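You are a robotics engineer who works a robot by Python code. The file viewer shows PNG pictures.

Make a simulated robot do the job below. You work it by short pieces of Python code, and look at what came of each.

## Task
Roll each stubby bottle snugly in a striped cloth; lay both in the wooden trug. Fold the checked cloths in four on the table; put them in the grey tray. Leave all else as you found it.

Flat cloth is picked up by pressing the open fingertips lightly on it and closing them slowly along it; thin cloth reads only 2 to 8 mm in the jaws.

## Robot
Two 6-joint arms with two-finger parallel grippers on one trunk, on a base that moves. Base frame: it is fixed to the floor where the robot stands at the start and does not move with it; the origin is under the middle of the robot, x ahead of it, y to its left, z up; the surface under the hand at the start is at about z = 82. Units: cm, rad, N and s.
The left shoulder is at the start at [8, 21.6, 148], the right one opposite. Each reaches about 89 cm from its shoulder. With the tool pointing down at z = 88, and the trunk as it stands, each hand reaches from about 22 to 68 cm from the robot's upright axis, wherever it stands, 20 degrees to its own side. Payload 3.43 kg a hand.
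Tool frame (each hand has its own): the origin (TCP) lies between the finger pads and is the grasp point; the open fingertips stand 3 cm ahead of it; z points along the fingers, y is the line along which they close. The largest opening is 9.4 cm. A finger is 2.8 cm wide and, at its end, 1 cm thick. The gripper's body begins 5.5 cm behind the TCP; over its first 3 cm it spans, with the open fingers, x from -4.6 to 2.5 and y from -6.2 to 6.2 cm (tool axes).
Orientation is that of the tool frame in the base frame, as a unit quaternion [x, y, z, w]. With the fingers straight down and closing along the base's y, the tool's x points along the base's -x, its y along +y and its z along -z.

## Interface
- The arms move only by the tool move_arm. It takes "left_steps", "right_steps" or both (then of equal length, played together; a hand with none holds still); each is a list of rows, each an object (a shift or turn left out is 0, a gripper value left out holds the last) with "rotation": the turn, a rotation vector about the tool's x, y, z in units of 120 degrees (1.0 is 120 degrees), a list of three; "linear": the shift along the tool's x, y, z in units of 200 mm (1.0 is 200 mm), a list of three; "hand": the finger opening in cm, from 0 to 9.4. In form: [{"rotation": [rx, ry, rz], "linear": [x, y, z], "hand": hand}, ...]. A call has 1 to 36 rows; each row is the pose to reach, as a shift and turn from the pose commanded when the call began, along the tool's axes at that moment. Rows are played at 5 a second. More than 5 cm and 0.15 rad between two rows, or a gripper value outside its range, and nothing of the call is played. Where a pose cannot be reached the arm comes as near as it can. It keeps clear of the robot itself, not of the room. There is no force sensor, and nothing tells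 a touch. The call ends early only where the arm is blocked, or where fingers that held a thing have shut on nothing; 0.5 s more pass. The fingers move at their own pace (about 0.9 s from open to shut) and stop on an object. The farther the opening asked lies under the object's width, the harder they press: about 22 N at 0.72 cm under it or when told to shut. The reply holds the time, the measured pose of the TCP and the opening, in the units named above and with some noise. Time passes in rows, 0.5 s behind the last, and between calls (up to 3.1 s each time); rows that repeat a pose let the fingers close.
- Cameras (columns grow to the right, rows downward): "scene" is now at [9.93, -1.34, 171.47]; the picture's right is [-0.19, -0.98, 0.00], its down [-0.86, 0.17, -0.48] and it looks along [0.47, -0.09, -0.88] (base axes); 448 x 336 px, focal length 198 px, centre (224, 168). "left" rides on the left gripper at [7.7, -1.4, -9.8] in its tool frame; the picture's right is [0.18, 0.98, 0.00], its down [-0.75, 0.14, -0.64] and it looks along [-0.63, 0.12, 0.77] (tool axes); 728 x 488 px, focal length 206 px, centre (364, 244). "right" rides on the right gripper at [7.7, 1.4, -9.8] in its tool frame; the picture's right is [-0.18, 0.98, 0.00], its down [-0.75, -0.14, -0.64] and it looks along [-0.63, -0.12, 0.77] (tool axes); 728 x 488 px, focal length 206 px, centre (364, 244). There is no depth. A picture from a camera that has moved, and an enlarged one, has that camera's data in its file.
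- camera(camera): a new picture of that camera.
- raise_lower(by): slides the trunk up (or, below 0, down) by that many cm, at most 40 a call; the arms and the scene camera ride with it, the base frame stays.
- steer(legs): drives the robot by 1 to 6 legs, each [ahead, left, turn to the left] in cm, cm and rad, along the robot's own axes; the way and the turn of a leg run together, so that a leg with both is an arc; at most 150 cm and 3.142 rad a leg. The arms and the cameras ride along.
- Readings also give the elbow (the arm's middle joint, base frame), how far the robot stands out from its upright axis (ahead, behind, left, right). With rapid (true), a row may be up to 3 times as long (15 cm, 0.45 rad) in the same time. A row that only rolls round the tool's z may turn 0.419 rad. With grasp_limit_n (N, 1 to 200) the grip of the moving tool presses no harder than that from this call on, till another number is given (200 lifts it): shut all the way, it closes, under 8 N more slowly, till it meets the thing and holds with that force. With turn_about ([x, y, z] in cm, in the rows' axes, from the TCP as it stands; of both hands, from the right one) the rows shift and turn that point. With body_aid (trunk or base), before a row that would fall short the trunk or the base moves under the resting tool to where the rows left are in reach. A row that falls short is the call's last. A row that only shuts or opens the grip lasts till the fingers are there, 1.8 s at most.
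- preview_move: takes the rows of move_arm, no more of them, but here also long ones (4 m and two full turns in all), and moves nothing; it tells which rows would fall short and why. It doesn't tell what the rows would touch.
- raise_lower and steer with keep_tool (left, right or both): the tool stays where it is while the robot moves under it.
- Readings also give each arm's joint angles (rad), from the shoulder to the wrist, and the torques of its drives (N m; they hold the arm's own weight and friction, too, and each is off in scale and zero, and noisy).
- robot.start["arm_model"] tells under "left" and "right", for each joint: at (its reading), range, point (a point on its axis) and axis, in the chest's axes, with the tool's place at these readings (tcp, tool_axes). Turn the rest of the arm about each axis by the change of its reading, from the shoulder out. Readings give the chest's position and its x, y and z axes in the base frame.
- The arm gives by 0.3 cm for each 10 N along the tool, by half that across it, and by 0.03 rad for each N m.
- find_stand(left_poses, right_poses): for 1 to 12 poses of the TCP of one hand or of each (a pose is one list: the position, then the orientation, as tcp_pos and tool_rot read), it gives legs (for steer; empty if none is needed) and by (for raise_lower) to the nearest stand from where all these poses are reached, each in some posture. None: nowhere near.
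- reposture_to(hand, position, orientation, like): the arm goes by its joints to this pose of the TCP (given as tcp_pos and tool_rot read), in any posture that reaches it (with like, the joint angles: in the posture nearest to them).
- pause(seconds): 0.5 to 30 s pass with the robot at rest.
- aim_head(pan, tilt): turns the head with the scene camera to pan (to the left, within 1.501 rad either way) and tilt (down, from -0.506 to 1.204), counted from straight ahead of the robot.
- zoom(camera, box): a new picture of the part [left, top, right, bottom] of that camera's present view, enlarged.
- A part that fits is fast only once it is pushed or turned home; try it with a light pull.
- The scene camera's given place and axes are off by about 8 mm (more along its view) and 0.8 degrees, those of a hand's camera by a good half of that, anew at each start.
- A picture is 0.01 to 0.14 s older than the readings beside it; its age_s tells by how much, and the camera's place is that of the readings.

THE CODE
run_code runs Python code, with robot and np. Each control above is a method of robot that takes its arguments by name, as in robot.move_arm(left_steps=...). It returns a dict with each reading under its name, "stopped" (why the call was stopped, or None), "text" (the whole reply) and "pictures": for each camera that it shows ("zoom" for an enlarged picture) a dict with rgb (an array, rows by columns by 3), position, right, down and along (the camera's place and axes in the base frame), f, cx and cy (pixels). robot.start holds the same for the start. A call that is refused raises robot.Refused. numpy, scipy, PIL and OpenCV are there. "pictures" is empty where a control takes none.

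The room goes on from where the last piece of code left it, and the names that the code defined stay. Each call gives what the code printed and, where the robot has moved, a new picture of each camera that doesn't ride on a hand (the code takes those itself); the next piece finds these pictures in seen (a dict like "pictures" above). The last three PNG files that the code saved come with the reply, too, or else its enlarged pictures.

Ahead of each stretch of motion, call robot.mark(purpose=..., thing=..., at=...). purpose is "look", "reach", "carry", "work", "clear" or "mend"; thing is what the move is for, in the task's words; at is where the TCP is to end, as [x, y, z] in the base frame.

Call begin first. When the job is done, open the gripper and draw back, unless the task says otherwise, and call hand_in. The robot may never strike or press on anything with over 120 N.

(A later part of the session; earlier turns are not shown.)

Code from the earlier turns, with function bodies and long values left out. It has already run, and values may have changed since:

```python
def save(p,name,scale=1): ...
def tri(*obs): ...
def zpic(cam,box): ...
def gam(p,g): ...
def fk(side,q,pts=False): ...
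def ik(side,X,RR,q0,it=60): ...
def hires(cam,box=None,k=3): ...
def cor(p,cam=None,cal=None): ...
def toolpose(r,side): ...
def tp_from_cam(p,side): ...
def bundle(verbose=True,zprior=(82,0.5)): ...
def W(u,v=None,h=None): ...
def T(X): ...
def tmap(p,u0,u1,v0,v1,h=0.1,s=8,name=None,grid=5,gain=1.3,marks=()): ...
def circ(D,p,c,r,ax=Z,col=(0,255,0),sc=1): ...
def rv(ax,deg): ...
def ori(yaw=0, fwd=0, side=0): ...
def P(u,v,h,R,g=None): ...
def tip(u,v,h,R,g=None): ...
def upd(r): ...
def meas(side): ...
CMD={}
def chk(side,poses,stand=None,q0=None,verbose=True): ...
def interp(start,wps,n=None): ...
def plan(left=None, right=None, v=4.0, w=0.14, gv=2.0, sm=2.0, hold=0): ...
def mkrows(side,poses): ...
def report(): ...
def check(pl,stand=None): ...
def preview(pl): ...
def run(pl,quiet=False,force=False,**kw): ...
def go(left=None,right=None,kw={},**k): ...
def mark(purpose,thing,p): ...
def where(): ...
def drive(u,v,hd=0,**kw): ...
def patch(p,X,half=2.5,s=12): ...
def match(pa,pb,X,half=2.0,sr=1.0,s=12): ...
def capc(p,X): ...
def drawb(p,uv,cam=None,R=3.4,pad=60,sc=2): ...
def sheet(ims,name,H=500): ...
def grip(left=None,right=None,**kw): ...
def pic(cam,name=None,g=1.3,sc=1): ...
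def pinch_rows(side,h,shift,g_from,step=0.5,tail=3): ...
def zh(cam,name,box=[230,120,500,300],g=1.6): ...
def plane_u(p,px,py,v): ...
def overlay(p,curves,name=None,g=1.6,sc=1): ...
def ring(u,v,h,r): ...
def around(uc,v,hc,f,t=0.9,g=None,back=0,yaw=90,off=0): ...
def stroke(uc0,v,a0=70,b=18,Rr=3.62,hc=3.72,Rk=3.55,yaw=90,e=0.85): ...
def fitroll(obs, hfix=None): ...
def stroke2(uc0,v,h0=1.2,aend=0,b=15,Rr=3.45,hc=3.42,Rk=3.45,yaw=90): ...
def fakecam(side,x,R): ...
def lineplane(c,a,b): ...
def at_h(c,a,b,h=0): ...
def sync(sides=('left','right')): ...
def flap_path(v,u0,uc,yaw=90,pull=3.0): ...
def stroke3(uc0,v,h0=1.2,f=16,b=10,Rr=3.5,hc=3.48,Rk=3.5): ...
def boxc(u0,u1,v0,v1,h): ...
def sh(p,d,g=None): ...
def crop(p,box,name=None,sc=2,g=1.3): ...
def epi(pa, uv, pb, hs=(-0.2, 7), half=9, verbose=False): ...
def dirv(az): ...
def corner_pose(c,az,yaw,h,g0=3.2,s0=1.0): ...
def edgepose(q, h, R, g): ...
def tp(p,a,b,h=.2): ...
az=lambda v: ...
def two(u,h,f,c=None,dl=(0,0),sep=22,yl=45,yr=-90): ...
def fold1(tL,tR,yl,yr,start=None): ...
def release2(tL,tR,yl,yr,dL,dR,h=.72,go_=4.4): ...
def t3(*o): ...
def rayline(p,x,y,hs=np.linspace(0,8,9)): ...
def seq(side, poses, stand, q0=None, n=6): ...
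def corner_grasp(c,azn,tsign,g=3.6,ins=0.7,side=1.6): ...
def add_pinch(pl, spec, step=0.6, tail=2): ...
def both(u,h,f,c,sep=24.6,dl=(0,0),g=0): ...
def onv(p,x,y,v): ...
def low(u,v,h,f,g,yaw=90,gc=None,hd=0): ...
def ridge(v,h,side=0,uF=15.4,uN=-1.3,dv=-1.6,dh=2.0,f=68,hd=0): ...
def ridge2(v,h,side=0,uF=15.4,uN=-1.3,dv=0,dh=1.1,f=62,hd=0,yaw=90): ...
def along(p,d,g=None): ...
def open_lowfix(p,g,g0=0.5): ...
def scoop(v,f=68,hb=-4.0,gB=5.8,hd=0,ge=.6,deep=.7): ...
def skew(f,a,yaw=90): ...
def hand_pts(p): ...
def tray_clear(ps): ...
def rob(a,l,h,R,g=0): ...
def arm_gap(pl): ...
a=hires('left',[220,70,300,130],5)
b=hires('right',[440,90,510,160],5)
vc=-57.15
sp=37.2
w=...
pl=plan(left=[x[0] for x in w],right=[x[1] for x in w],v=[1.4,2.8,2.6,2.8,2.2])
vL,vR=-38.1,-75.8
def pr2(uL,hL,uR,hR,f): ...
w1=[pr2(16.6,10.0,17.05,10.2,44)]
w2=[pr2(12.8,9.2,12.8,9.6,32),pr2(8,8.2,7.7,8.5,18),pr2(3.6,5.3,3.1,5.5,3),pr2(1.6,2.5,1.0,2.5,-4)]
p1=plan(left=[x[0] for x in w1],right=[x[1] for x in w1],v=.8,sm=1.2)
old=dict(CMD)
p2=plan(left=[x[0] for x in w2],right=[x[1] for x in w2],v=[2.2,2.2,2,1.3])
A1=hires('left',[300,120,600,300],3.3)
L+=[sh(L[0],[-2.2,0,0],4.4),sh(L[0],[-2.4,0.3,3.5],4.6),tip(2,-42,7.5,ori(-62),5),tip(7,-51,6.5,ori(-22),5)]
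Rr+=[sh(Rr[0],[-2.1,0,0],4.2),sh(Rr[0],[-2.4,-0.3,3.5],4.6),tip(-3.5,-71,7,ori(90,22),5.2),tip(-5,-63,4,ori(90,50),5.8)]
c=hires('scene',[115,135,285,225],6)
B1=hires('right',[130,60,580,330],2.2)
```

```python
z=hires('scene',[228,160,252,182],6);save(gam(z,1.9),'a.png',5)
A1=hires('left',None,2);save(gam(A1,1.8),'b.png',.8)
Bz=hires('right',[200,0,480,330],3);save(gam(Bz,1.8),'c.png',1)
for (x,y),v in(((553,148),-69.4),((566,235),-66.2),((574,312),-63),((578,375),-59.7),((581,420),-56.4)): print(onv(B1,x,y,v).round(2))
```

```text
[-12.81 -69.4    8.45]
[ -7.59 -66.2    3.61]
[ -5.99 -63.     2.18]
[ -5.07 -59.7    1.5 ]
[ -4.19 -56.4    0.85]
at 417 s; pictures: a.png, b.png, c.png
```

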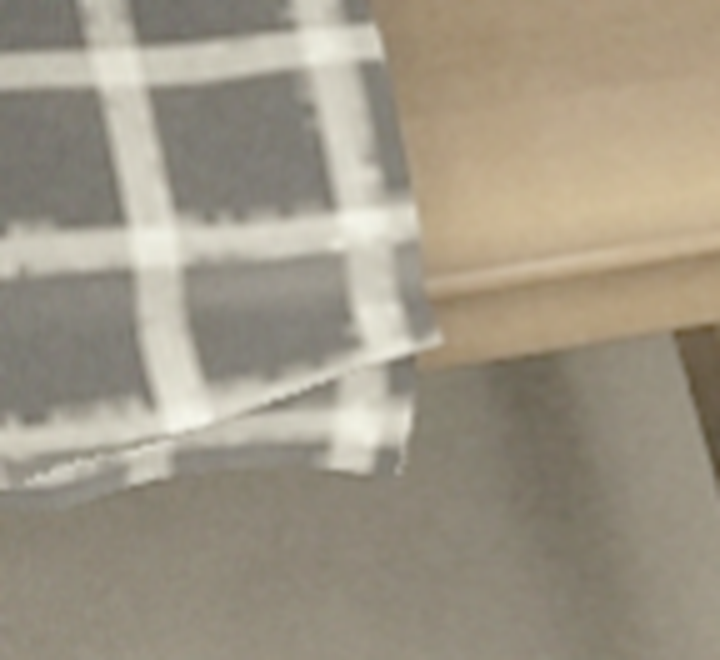

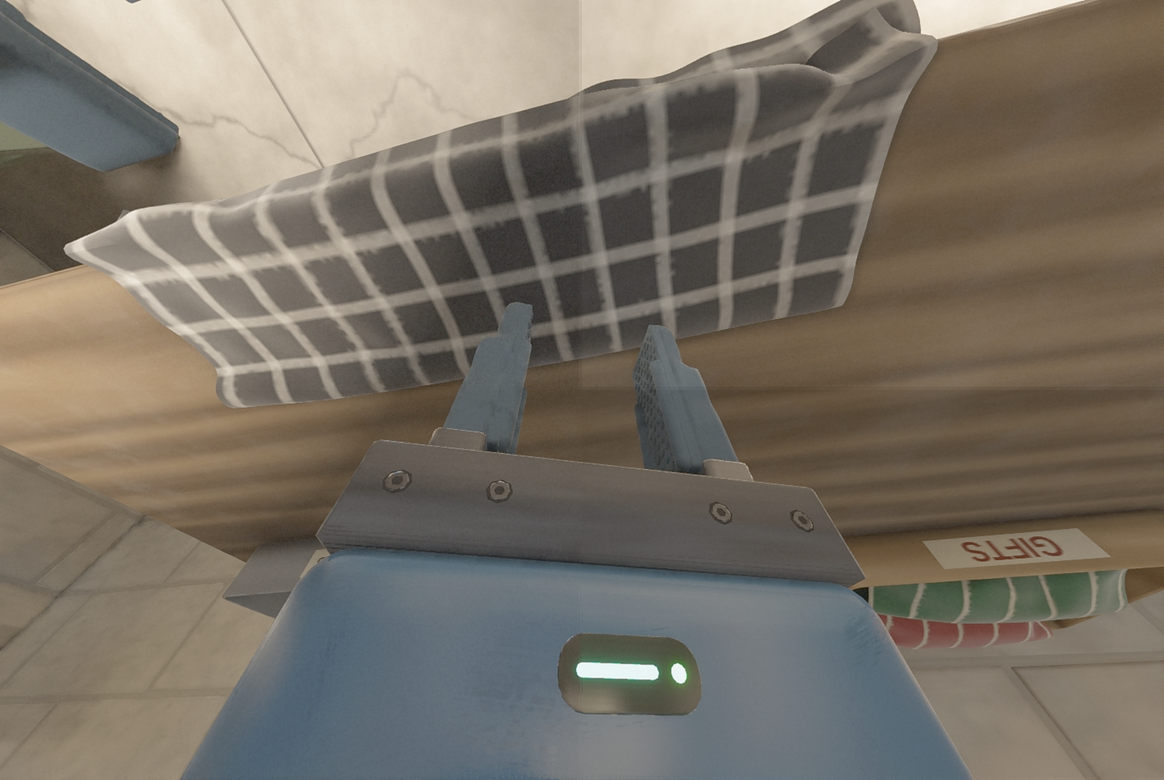

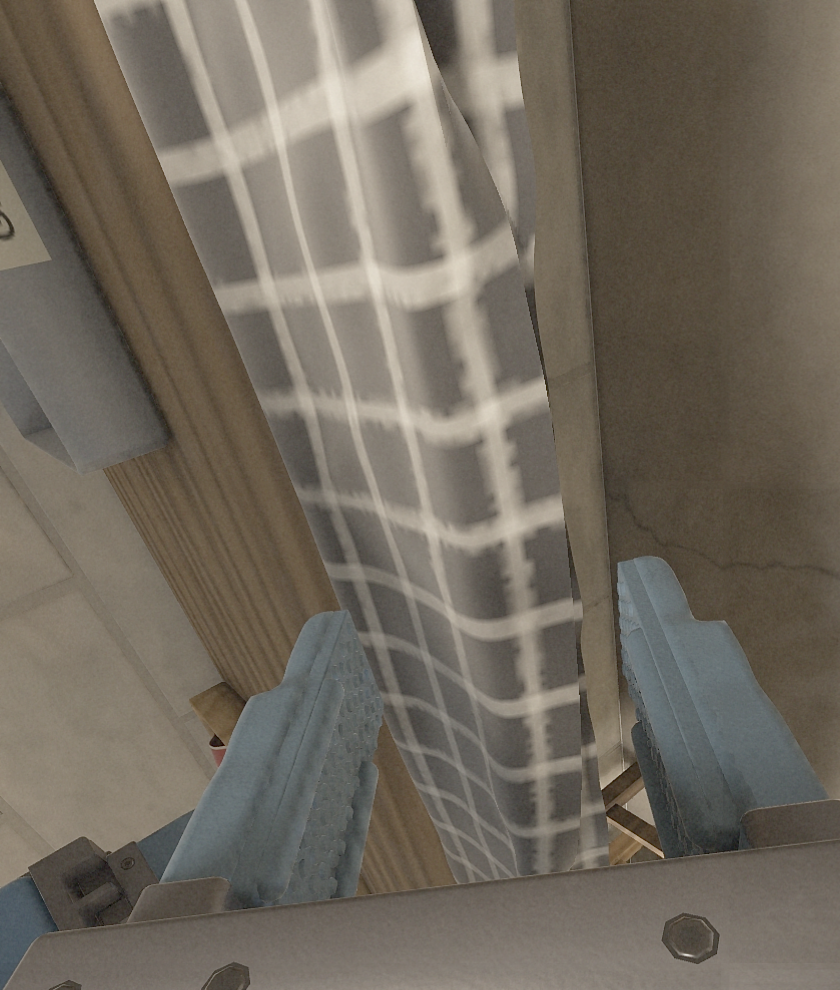

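```python
for (x,y),v in(((553,148),-66.2),((566,235),-63),((574,312),-59.7),((578,375),-56.4),((581,420),-53.1)): print(onv(B1,x,y,v).round(2))
vm=-56.85;uF=9.7;f_=64
mark('reach','black checked cloth',[-3.3,vm,1.5])
Rr=[low(-5.2,-59,-2.6,60,6.0),low(-3.2,vm,-4.1,f_,6.2),low(.6,vm,-4.1,f_,6.2),low(-.15,vm,-2.7,f_,4.9),low(-.7,vm,-1.2,f_,3.4),low(-.75,vm,.1,f_,2.2),low(-.7,vm,.2,f_,.6,gc=0)]
L=[tip(9.4,-55.5,4.5,ori(-6),5),tip(uF,vm,2.5,ori(0),5),None,None,None,tip(uF,vm,1.4,ori(0),5),tip(uF,vm,.33,ori(0),5)]
pl=plan(left=L,right=Rr,v=[2.6,1.8,1.4,.9,.9,.9,.8],gv=1.0,sm=1.0)
add_pinch(pl,{'left':(3.3,[0,0,0],5.0)},step=.7)
print(arm_gap(pl));preview(pl);check(pl)
```

```text
[ -0.62 -66.2   -2.66]
[ -1.17 -63.    -2.31]
[ -1.63 -59.7   -1.83]
[ -1.81 -56.4   -1.44]
[ -1.5  -53.1   -1.54]
[22.4, 22.2, 22.3, 21.6, 20.8, 19.6, 18.4, 17.8, 18.1, 18.4, 18.6, 18.4, 18.4, 18.5, 18.5, 18.5, 18.5, 18.5, 18.5, 18.5, 18.5, 18.5, 18.5, 18.5, 18.5]
every row is in reach
left 25 rows; max err 0.00 min margin 0.32 min elbow h 30 max dq 0.14 q end [-0.39  0.71  0.63  0.   -1.34  0.39]
right 25 rows; max err 0.01 min margin 0.80 min elbow h 23 max dq 0.20 q end [-0.8  -0.08  1.37 -1.2  -0.77 -0.07]
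at 417 s; pictures: scene
```

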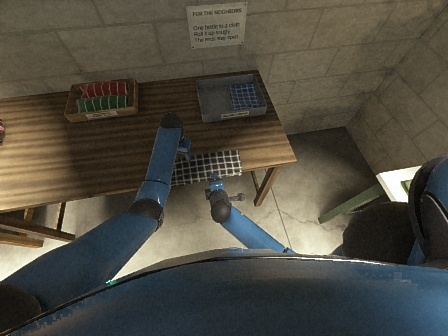

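```python
run(pl,grasp_limit_n=18)
mark('work','black checked cloth',[uF,-58.5,8.5])
go(left=[tip(uF,-58,5.2,ori(0),0)],right=[low(-1.2,-58,6.6,f_,.6,gc=0)],v=1.6)
B1=hires('right',[200,0,560,330],3);save(gam(B1,1.8),'b.png',1)
c=hires('scene',[150,125,260,205],6);save(gam(c,1.8),'c.png',1.5)
```

```text
left 25 rows; max err 0.00 min margin 0.32 min elbow h 30 max dq 0.14 q end [-0.39  0.71  0.63  0.   -1.34  0.39]
right 25 rows; max err 0.01 min margin 0.80 min elbow h 23 max dq 0.20 q end [-0.8  -0.08  1.37 -1.2  -0.77 -0.07]
clock 424.6
left tcp [  9.72 -56.75   3.53] d [0.02 0.1  0.23] drot [-0.  -0.3  0.2] grip 0.2 tq [-2.42, 14.62, -0.27, 5.05, 0.21, -0.08, 0.01]
right tcp [ -3.35 -56.76   1.94] d [-0.09  0.09  0.16] drot [ 0.1 -0.8  0.1] grip 0.31 tq [-0.03, 4.87, 1.92, 4.94, -0.03, -0.2, -0.11]
left 7 rows; max err 0.01 min margin 0.47 min elbow h 34 max dq 0.05 q end [-0.4   0.68  0.86  0.   -1.53  0.4 ]
right 7 rows; max err 0.00 min margin 0.91 min elbow h 23 max dq 0.06 q end [-0.79 -0.16  1.66 -1.02 -0.84 -0.33]
clock 426.4
left tcp [  9.64 -57.83   8.14] d [-0.06  0.17 -0.06] drot [0.  0.  0.2] grip 0.2 tq [-1.28, 17.42, -0.69, 7.53, -0.05, 0.17, -0.02]
right tcp [ -3.75 -57.95   8.09] d [ 0.02  0.05 -0.09] drot [ 0.1 -0.3  0. ] grip 0.27 tq [-0.39, 6.47, 1.79, 7.45, -1.1, 0.11, -0.05]
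at 426 s; pictures: scene, b.png, c.png
```

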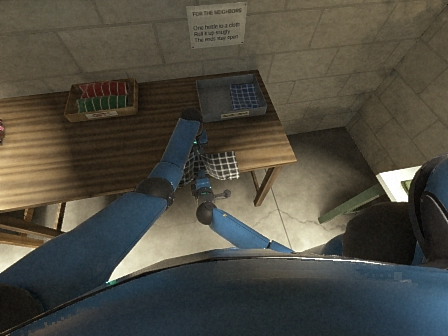

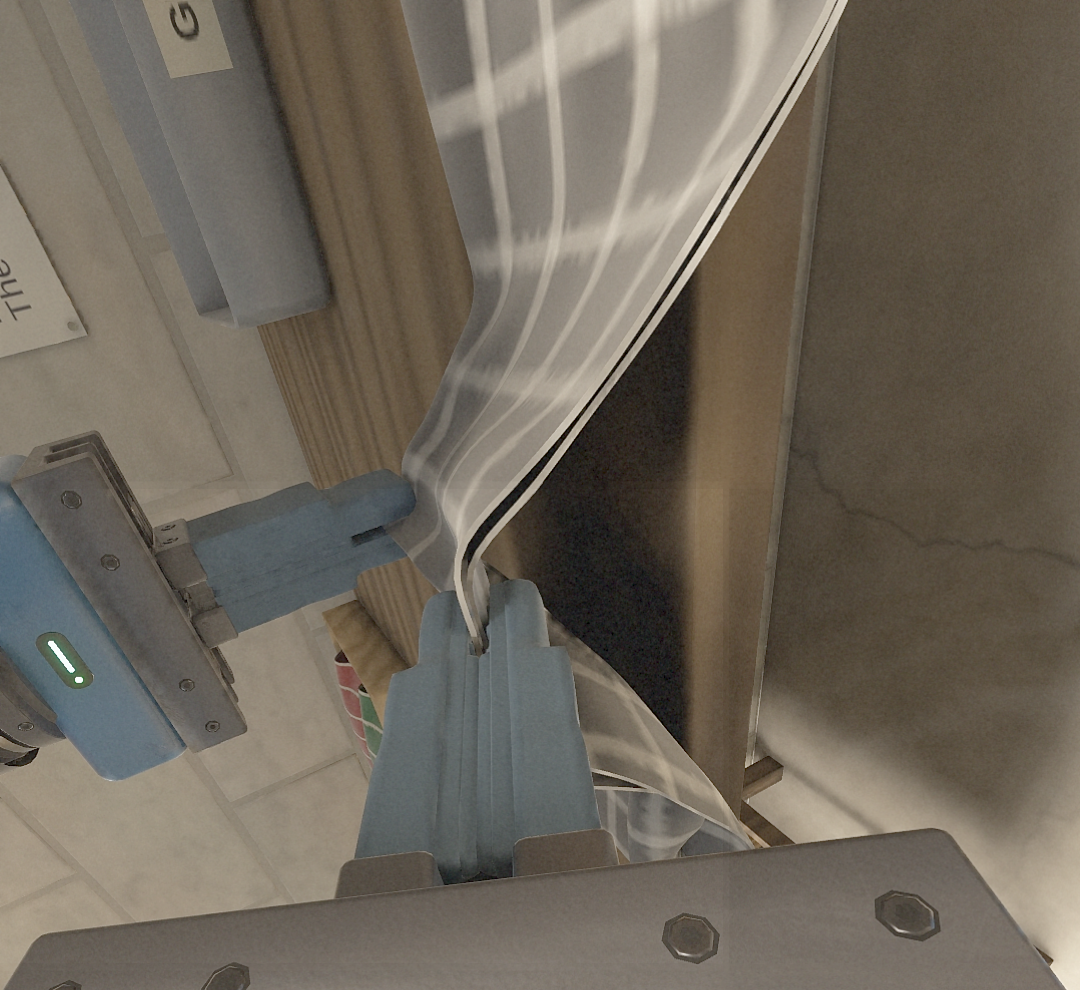

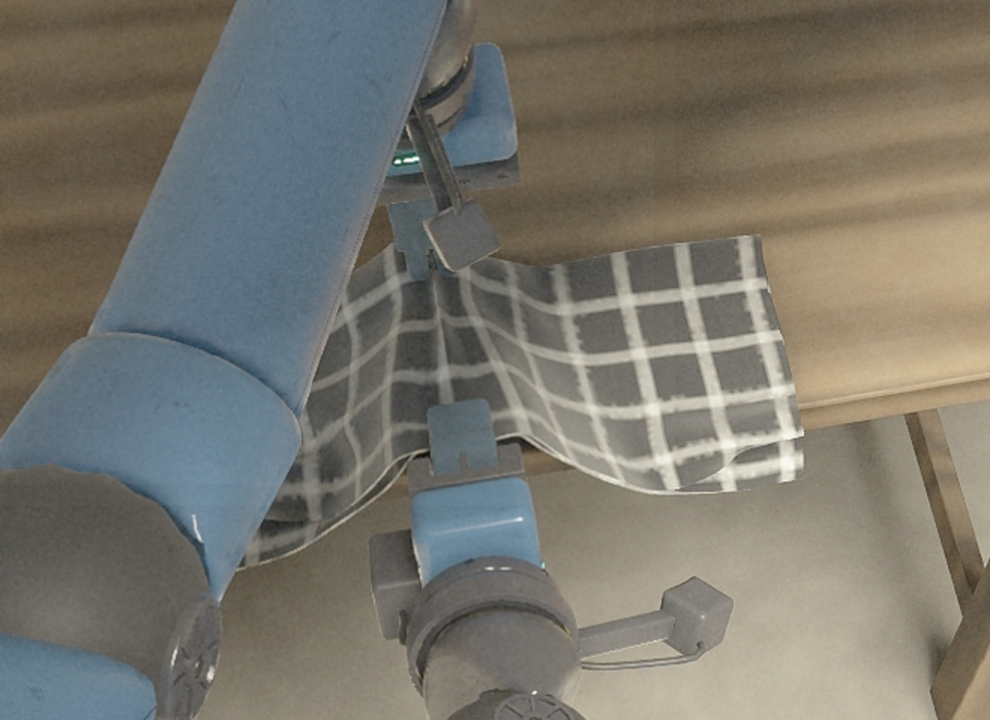

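```python
def ridge3(v,h,side=0,dv=0,dh=1.7,f=64,hd=0,yaw=90,uN=-1.2): return ridge2(v,h,side,uF,uN,dv,dh,f,hd,yaw)
w=[ridge3(-62.5,13.5),ridge3(-66,19.3,-2),ridge3(-61,18.7,-8,hd=2,yaw=96),ridge3(-55,15.3,-18,dv=.4,dh=1.6,f=63,hd=5,yaw=112),ridge3(-50,10.3,-30,dv=.9,dh=1.2,f=62,hd=8,yaw=135),
   ridge3(-46.6,5.2,-41,dv=1.4,dh=.6,f=61,hd=10,yaw=156),ridge3(-44.5,1.6,-48,dv=1.7,dh=0.15,f=60,hd=12,yaw=170,uN=-1.0)]
pl=plan(left=[x[0] for x in w],right=[x[1] for x in w],v=[2.6,2.2,2.2,2.4,2.4,2.2,1.7],w=.135)
check(pl);preview(pl);print(arm_gap(pl))
```

```text
left 24 rows; max err 0.01 min margin 0.13 min elbow h 29 max dq 0.15 q end [ 0.16  0.68  0.47  0.84 -1.41 -0.42]
right 24 rows; max err 0.00 min margin 0.37 min elbow h 23 max dq 0.09 q end [-0.97  0.13  1.22 -1.04 -0.76 -1.64]
every row is in reach
[18.7, 18.7, 18.4, 17.9, 17.5, 17.2, 17.1, 16.9, 16.5, 16.1, 15.9, 15.9, 15.9, 16.0, 16.3, 16.6, 16.9, 17.5, 18.4, 19.1, 19.1, 19.0, 19.0, 19.0]
at 426 s; pictures: scene
```

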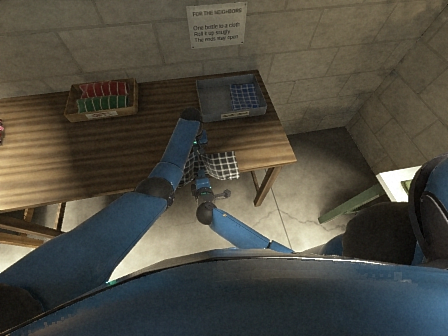

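```python
mark('work','black checked cloth',[uF,-42.3,3.6])
run(pl)
A1=hires('left',[100,0,600,330],1.8);save(gam(A1,1.8),'a.png',1)
B1=hires('right',[100,60,560,330],2.2);save(gam(B1,1.8),'b.png',1)
c=hires('scene',[140,135,240,215],6);save(gam(c,1.8),'c.png',1.6)
```

```text
left 24 rows; max err 0.01 min margin 0.13 min elbow h 29 max dq 0.15 q end [ 0.16  0.68  0.47  0.84 -1.41 -0.42]
right 24 rows; max err 0.00 min margin 0.37 min elbow h 23 max dq 0.09 q end [-0.97  0.13  1.22 -1.04 -0.76 -1.64]
clock 431.8
left tcp [  9.57 -42.14   3.65] d [-0.13  0.13  0.04] drot [ 0.1  0.  -0.1] grip 0.2 tq [-2.23, 17.08, -0.58, 6.23, 1.0, 0.17, 0.0]
right tcp [ -3.44 -43.37   3.31] d [ 0.1  -0.03  0.06] drot [-0.1 -0.5 -0.4] grip 0.27 tq [-1.25, 11.05, 1.84, 6.79, -0.4, 0.18, -0.11]
at 432 s; pictures: scene, a.png, b.png, c.png
```

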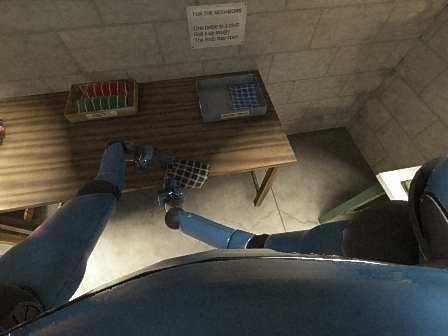

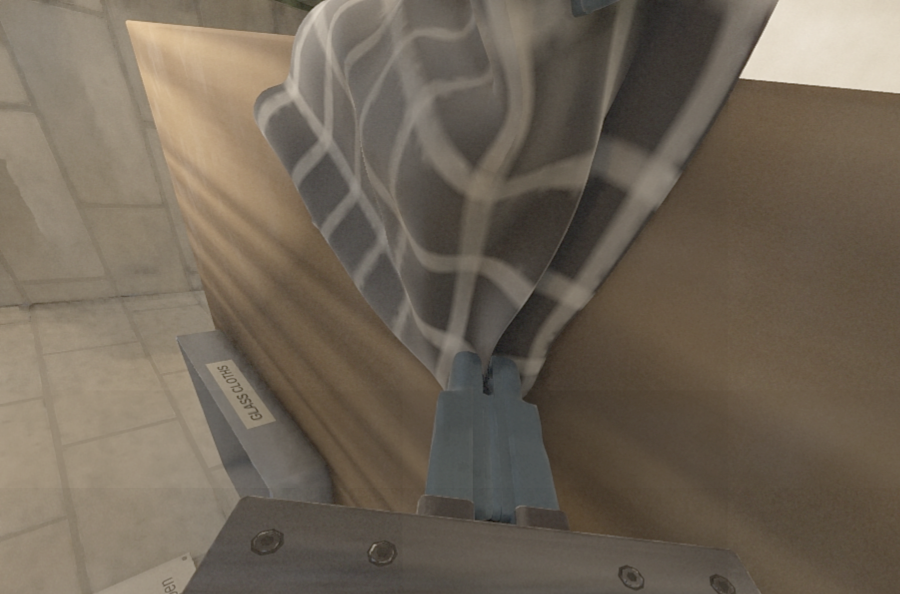

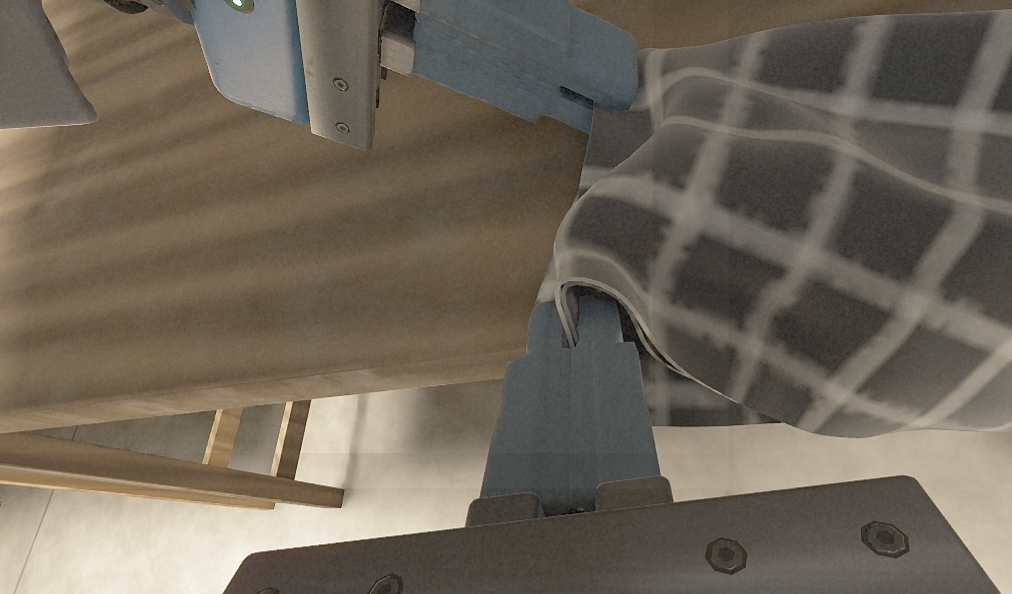

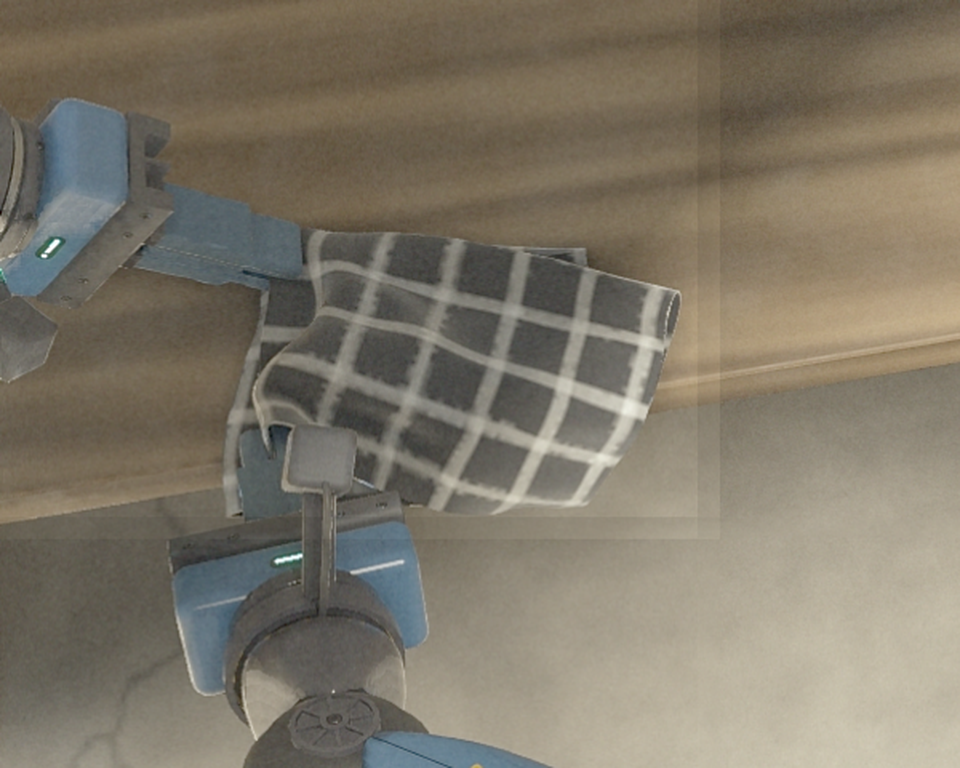

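```python
tmap(c,-10,16,-70,-36,1.0,26,'a.png',grid=2,gain=1.8)
for hd,f in((16,58),(22,56)):
    w=[ridge2(-42,4.2,-46,uF+1.2,-0.2,1.7,.5,f,hd,168),ridge2(-38.5,1.8,-48,uF+2.0,0.8,1.2,.3,f,hd,168)]
    pl=plan(left=[x[0] for x in w],right=[x[1] for x in w],v=1.6);check(pl);preview(pl)
```

```text
left 8 rows; max err 2.06 min margin 0.28 min elbow h 33 max dq 0.22 q end [ 0.26  0.73  0.43  0.79 -1.47 -0.47]
right 8 rows; max err 0.01 min margin 0.89 min elbow h 24 max dq 0.08 q end [-0.97  0.28  1.06 -0.98 -0.71 -1.67]
left hand would fall short: row 6, 7, 8 (row 6: the arm is stretched; short by 1.1 cm and 0.017 rad; the last pose is in reach with the trunk moved by -15.0 cm; with body_aid the robot looks for a place from which the rows are in reach)
left 8 rows; max err 2.06 min margin 0.28 min elbow h 33 max dq 0.22 q end [ 0.26  0.73  0.43  0.79 -1.47 -0.47]
right 8 rows; max err 0.01 min margin 0.91 min elbow h 24 max dq 0.15 q end [-0.93  0.24  1.13 -0.81 -0.63 -1.9 ]
left hand would fall short: row 6, 7, 8 (row 6: the arm is stretched; short by 1.1 cm and 0.017 rad; the last pose is in reach with the trunk moved by -15.0 cm; with body_aid the robot looks for a place from which the rows are in reach)
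at 432 s; pictures: scene, a.png
```

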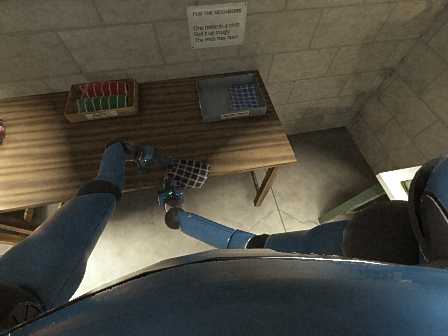

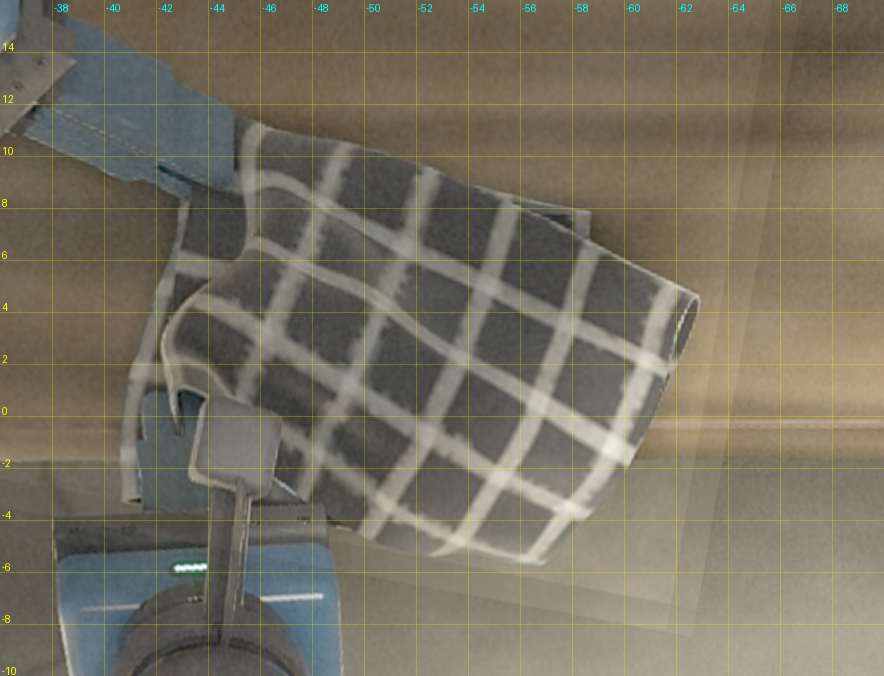

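```python
mark('mend','black checked cloth',[14,-69,22])
w=[ridge3(-47.5,6,-38,dv=1.3,dh=.7,f=61,hd=10,yaw=152),ridge3(-52.5,12.5,-24,dv=.7,dh=1.3,f=62,hd=7,yaw=125),ridge3(-59,17.8,-10,dv=.2,f=63,hd=3,yaw=102),ridge3(-65.5,20.2,-2,f=64,yaw=92,uN=-1.1)]
pl=plan(left=[x[0] for x in w],right=[x[1] for x in w],v=2.6,w=.135);preview(pl);run(pl)
u0,v0,_,_=where();drive(u0+4.2,v0-3,0)
A1=hires('left',[100,0,600,330],1.8);save(gam(A1,1.8),'a.png',1)
B1=hires('right',[100,0,620,330],2);save(gam(B1,1.8),'b.png',1)
c=hires('scene',[150,110,270,215],6);save(gam(c,1.8),'c.png',1.3);report()
```

```text
every row is in reach
left 15 rows; max err 0.00 min margin 0.13 min elbow h 29 max dq 0.19 q end [-0.51  0.81  1.09  0.03 -1.88  0.52]
right 15 rows; max err 0.01 min margin 0.33 min elbow h 23 max dq 0.11 q end [-0.57 -0.28  2.24 -0.61 -1.01 -0.97]
clock 435.2
left tcp [  9.67 -65.29  23.13] d [-0.03  0.11 -0.07] drot [-0.2  0.   0.1] grip 0.2 tq [-0.5, 19.24, -0.75, 8.11, -0.21, 0.31, -0.05]
right tcp [ -3.79 -65.45  23.1 ] d [ 0.    0.05 -0.12] drot [ 0.  -0.3 -0.1] grip 0.27 tq [0.23, 2.97, 1.88, 7.74, -0.91, 0.39, -0.02]
stopped None now [-46.19 -60.34 141.18  -0.  ] [66.0, 38.0, 35.0, 37.0]
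left tcp [ 14.17 -68.44  23.  ] d [-0.04  0.04 -0.07] drot [0. 0. 0.] grip 0.2 tq [-1.47, 19.73, -1.08, 7.7, -0.27, 0.08, 0.02]
right tcp [  0.73 -68.59  23.  ] d [-0.04  0.   -0.07] drot [0. 0. 0.] grip 0.27 tq [-0.53, 2.78, 1.86, 8.37, -0.87, 0.42, 0.02]
at 438 s; pictures: scene, a.png, b.png, c.png
```

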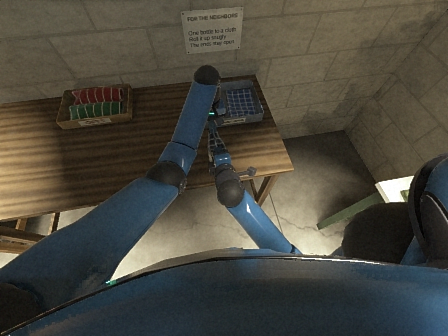

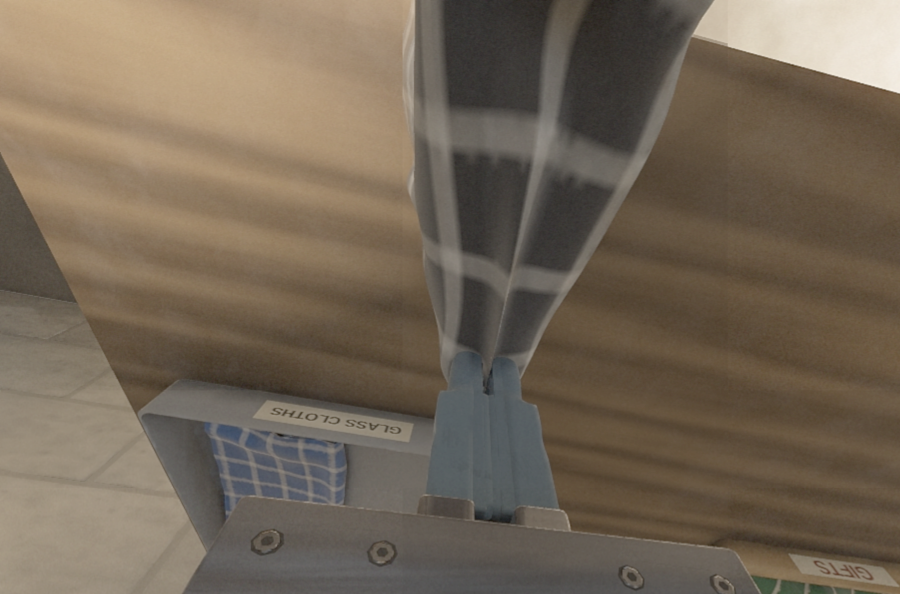

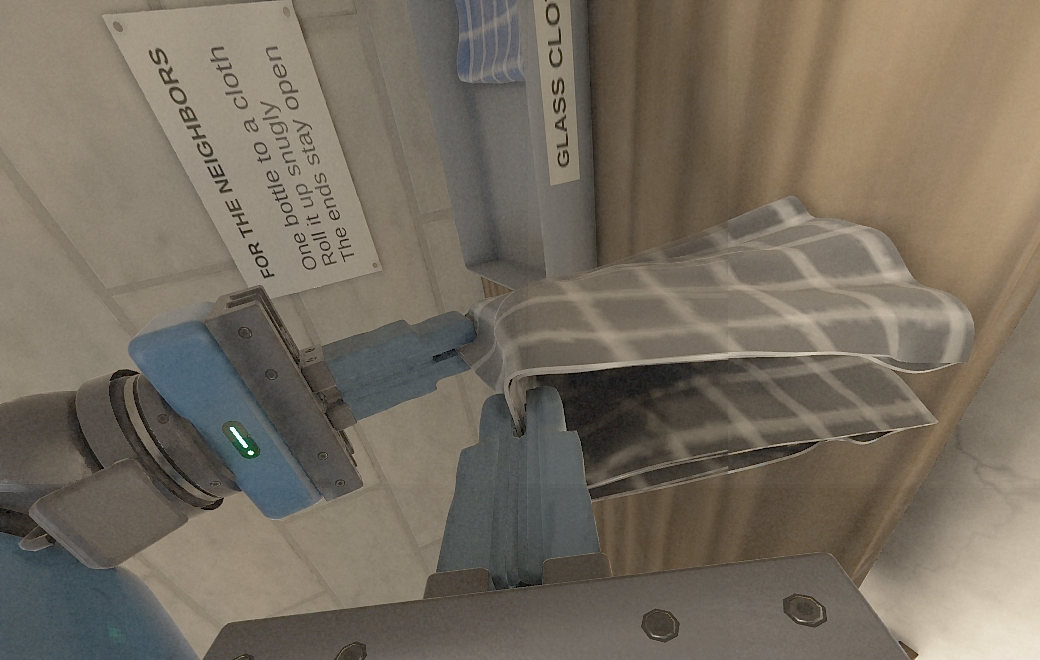

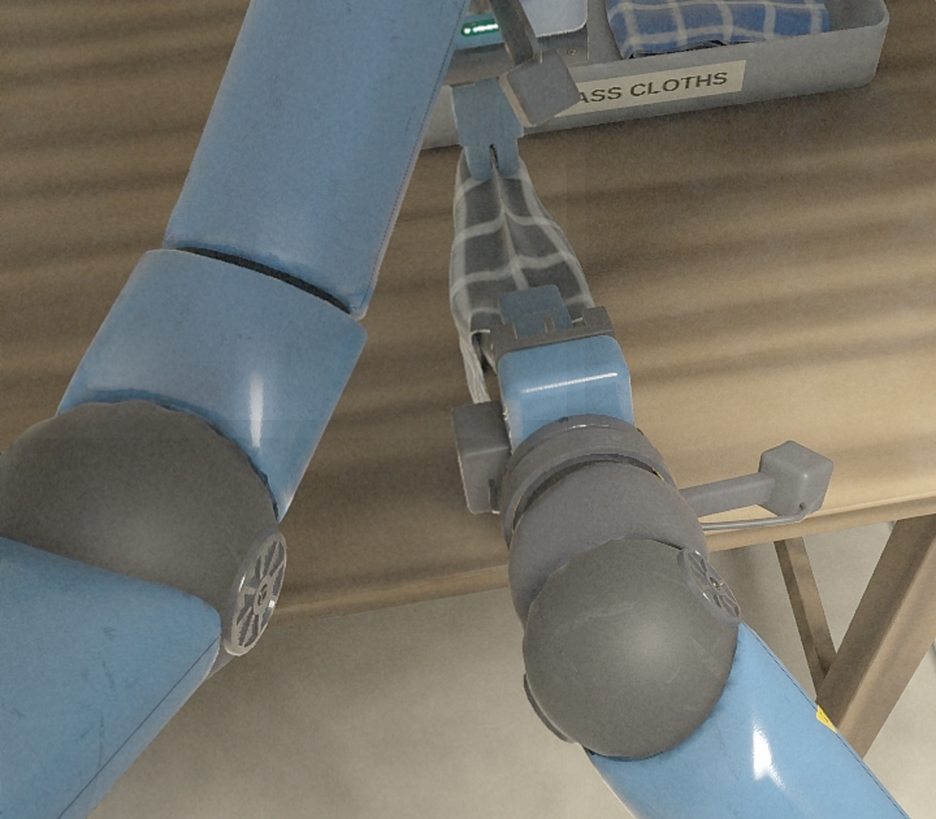

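```python
print(where())
```

```text
(np.float64(-46.18765265231042), np.float64(-60.335408201267754), np.float64(141.18), np.float64(-0.0007517451288407546))
at 438 s; pictures: none, as the robot has not moved
```

```python
S=hires('scene',[130,90,330,260],5);save(gam(S,1.5),'s.png')
L=pic('left','l.png',1.6,1.4);R_=pic('right','r.png',1.6,1.4);report()
```

```text
left tcp [ 14.17 -68.44  23.  ] d [-0.04  0.04 -0.07] drot [0. 0. 0.] grip 0.2 tq [-1.47, 19.73, -1.08, 7.7, -0.27, 0.08, 0.02]
right tcp [  0.73 -68.59  23.  ] d [-0.04  0.   -0.07] drot [0. 0. 0.] grip 0.27 tq [-0.53, 2.78, 1.86, 8.37, -0.87, 0.42, 0.02]
at 442 s; pictures: s.png, l.png, r.png
```

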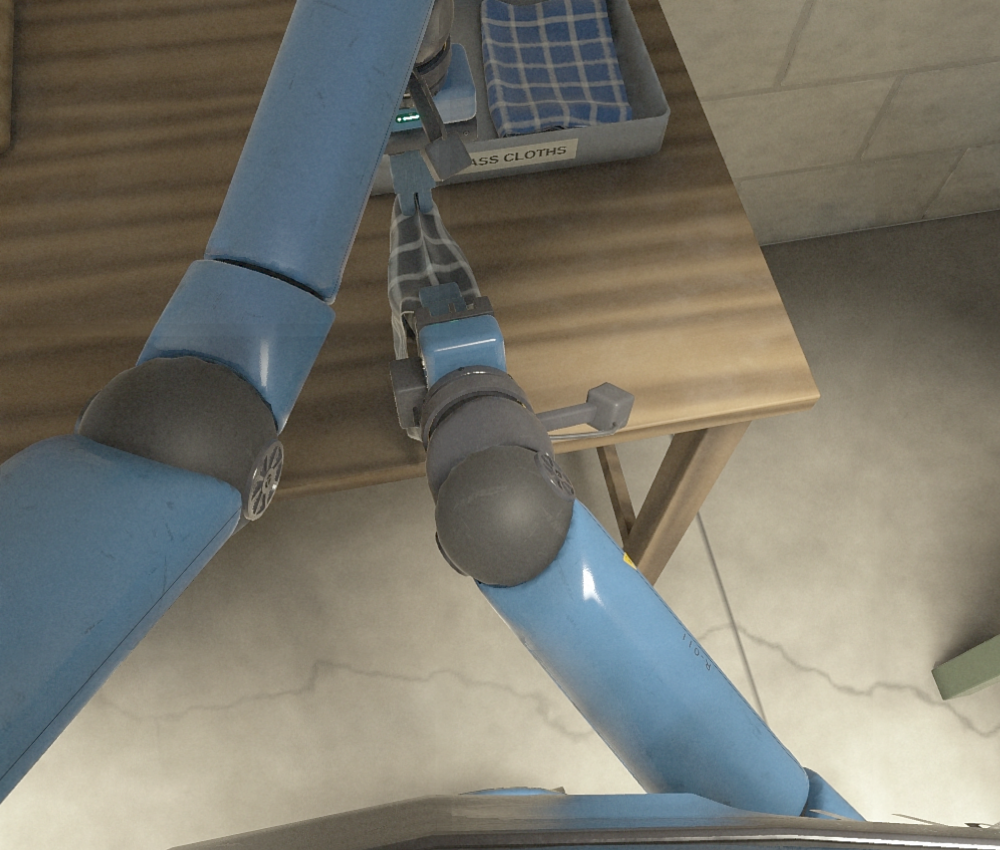

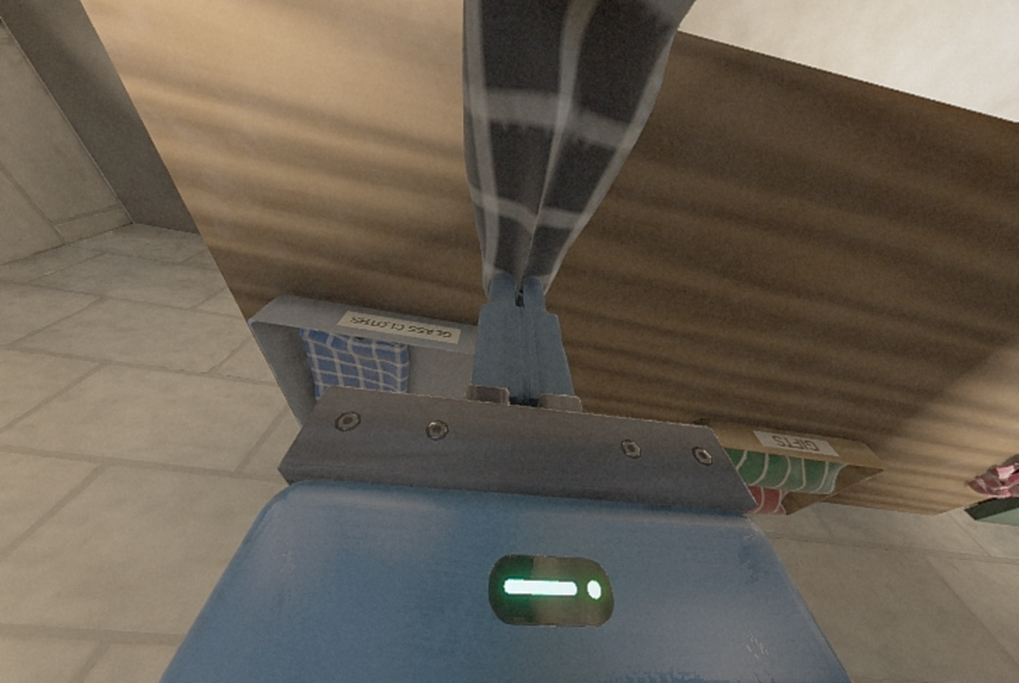

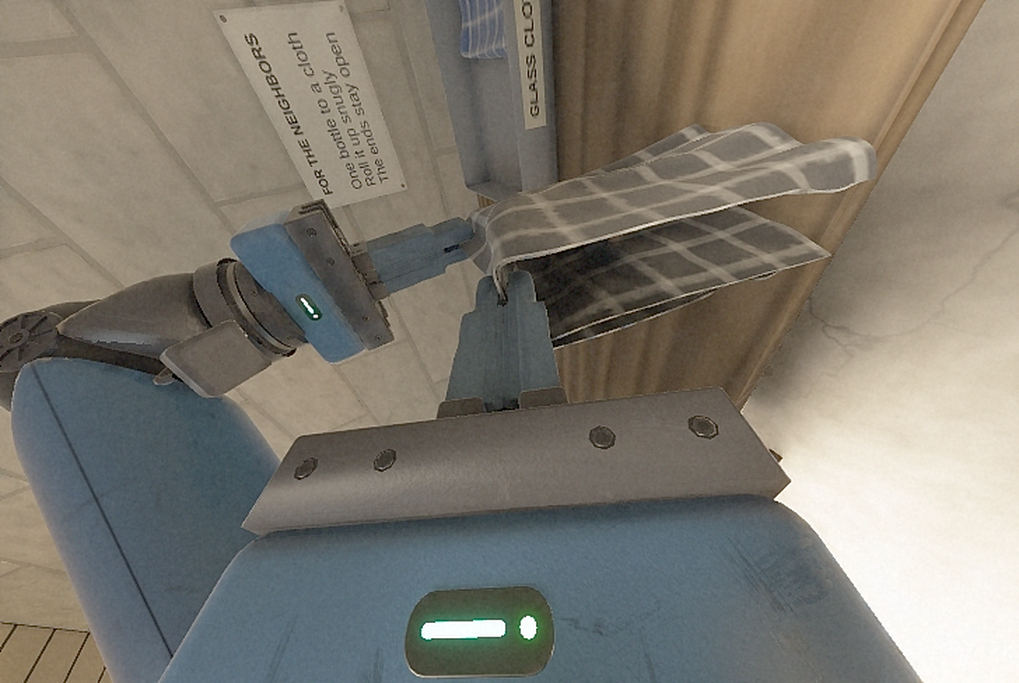

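```python
WP=[(-63,19.0,-8,14.1,3.3,0.0,1.5,64,2,102),(-56,15,-18,13.7,2.9,.1,1.3,63,6,120),(-50,10,-30,13.0,2.2,.3,1.0,61,10,142),(-45.5,5,-40,12.3,1.5,.5,.7,59,14,160),(-42.5,1.8,-45,11.8,1.0,.6,.4,58,16,170)]
PS=[ridge2(v,h,s,uF_,uN_,dv,dh,f,hd,yaw) for v,h,s,uF_,uN_,dv,dh,f,hd,yaw in WP]
pl=plan([p[0] for p in PS],[p[1] for p in PS],v=2.2,w=0.13)
check(pl);preview(pl);print(arm_gap(pl))
print([round(float(hand_pts(p)[:,2].min()),2) for p in pl['left'][-4:]])
Q=hand_pts(pl['right'][-1]);print(Q[Q[:,0]>0][:,2].min(), Q[:,2].min())
```

```text
left 18 rows; max err 0.00 min margin 0.11 min elbow h 29 max dq 0.12 q end [ 0.25  0.55  0.75  0.76 -1.55 -0.37]
right 18 rows; max err 0.01 min margin 0.34 min elbow h 23 max dq 0.09 q end [-1.04  0.16  1.22 -0.97 -0.79 -1.71]
right hand would fall short: row 15, 16, 17, 18 (row 15: the arm would meet the robot's body; short by 2.1 cm and 0.105 rad; no clear posture reaches the last pose from here; it does with the base 0.0 cm ahead and 10.0 to the left; it does with the tool turned by [0.14, 0.017, 0.227] rad about the base axes; with body_aid the robot looks for a place from which the rows are in reach)
[16.3, 15.9, 15.5, 15.3, 15.3, 15.4, 15.5, 15.5, 15.7, 15.9, 16.0, 16.2, 16.7, 17.4, 18.3, 19.2, 19.2, 19.2]
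[3.92, 2.38, 1.24, 0.85]
0.8319662152325837 0.8319662152325837
at 442 s; pictures: scene
```

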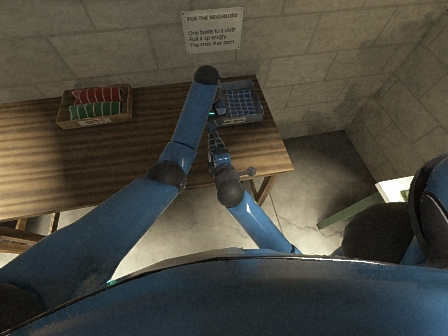

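```python
WP1=[(-64,19.2,-7,14.1,3.3,0.0,1.5,64,2,101),(-59.5,16.2,-15,13.8,3.0,.1,1.4,63,4,114)]
WP2=[(-48.5,11.2,-27,13.2,2.4,.3,1.1,61,9,136),(-44.5,5.5,-39,12.4,1.6,.5,.7,59,13,158),(-41.3,1.8,-45,11.8,1.0,.6,.4,58,15,170)]
mk=lambda WP,dv0=0:[ridge2(v+dv0,h,s,uF_,uN_,dv,dh,f,hd,yaw) for v,h,s,uF_,uN_,dv,dh,f,hd,yaw in WP]
PS=mk(WP1)+mk(WP2,-7.5)
pl=plan([p[0] for p in PS],[p[1] for p in PS],v=2.2,w=0.13)
check(pl);preview(pl);print(arm_gap(pl))
```

```text
left 17 rows; max err 0.00 min margin 0.11 min elbow h 28 max dq 0.09 q end [ 0.13  0.49  0.85  0.78 -1.5  -0.26]
right 17 rows; max err 0.00 min margin 0.34 min elbow h 23 max dq 0.09 q end [-0.96  0.01  1.41 -0.91 -0.76 -1.8 ]
every row is in reach
[16.3, 16.0, 15.7, 15.6, 15.7, 15.9, 16.4, 17.1, 17.7, 18.4, 19.0, 19.0, 19.1, 19.1, 19.2, 19.2, 19.2]
at 442 s; pictures: scene
```

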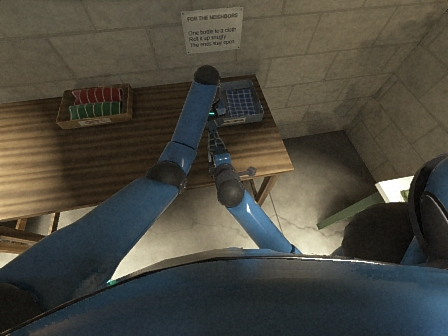

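```python
PS=mk(WP1)
mark('work','black checked cloth',mk(WP2)[-1][0][0])
go([p[0] for p in PS],[p[1] for p in PS],v=2.0,w=0.13)
r=drive(-46.2,-52.8,0)
S=hires('scene',[130,90,330,260],5);save(gam(S,1.5),'s.png')
L=pic('left','l.png',1.6,1.4);R_=pic('right','r.png',1.6,1.4);report()
```

```text
left 8 rows; max err 0.00 min margin 0.11 min elbow h 31 max dq 0.06 q end [-0.27  0.58  1.35  0.26 -1.85  0.36]
right 8 rows; max err 0.00 min margin 0.34 min elbow h 23 max dq 0.04 q end [-0.8  -0.16  2.01 -0.77 -1.03 -1.15]
clock 444.4
left tcp [ 13.5  -58.57  19.13] d [-0.3   0.16  0.03] drot [ 0.2 -0.3  0.1] grip 0.2 tq [-2.12, 16.83, -0.86, 7.81, 0.23, 0.1, 0.01]
right tcp [  0.12 -59.43  18.98] d [-0.22  0.15  0.02] drot [-0.1 -0.2 -0.1] grip 0.27 tq [0.35, 7.08, 1.85, 7.83, -0.88, 0.38, -0.19]
stopped None now [-46.12 -52.55 141.18   0.03] [65.0, 38.0, 34.0, 34.0]
left tcp [ 13.88 -50.99  19.11] d [-0.04  0.04 -0.07] drot [0. 0. 0.] grip 0.2 tq [-2.8, 16.11, -0.8, 7.51, 0.45, 0.07, 0.03]
right tcp [  0.46 -51.9   18.98] d [-0.04  0.   -0.07] drot [0. 0. 0.] grip 0.27 tq [-0.25, 6.42, 1.92, 7.74, -1.03, 0.32, -0.12]
at 447 s; pictures: scene, s.png, l.png, r.png
```

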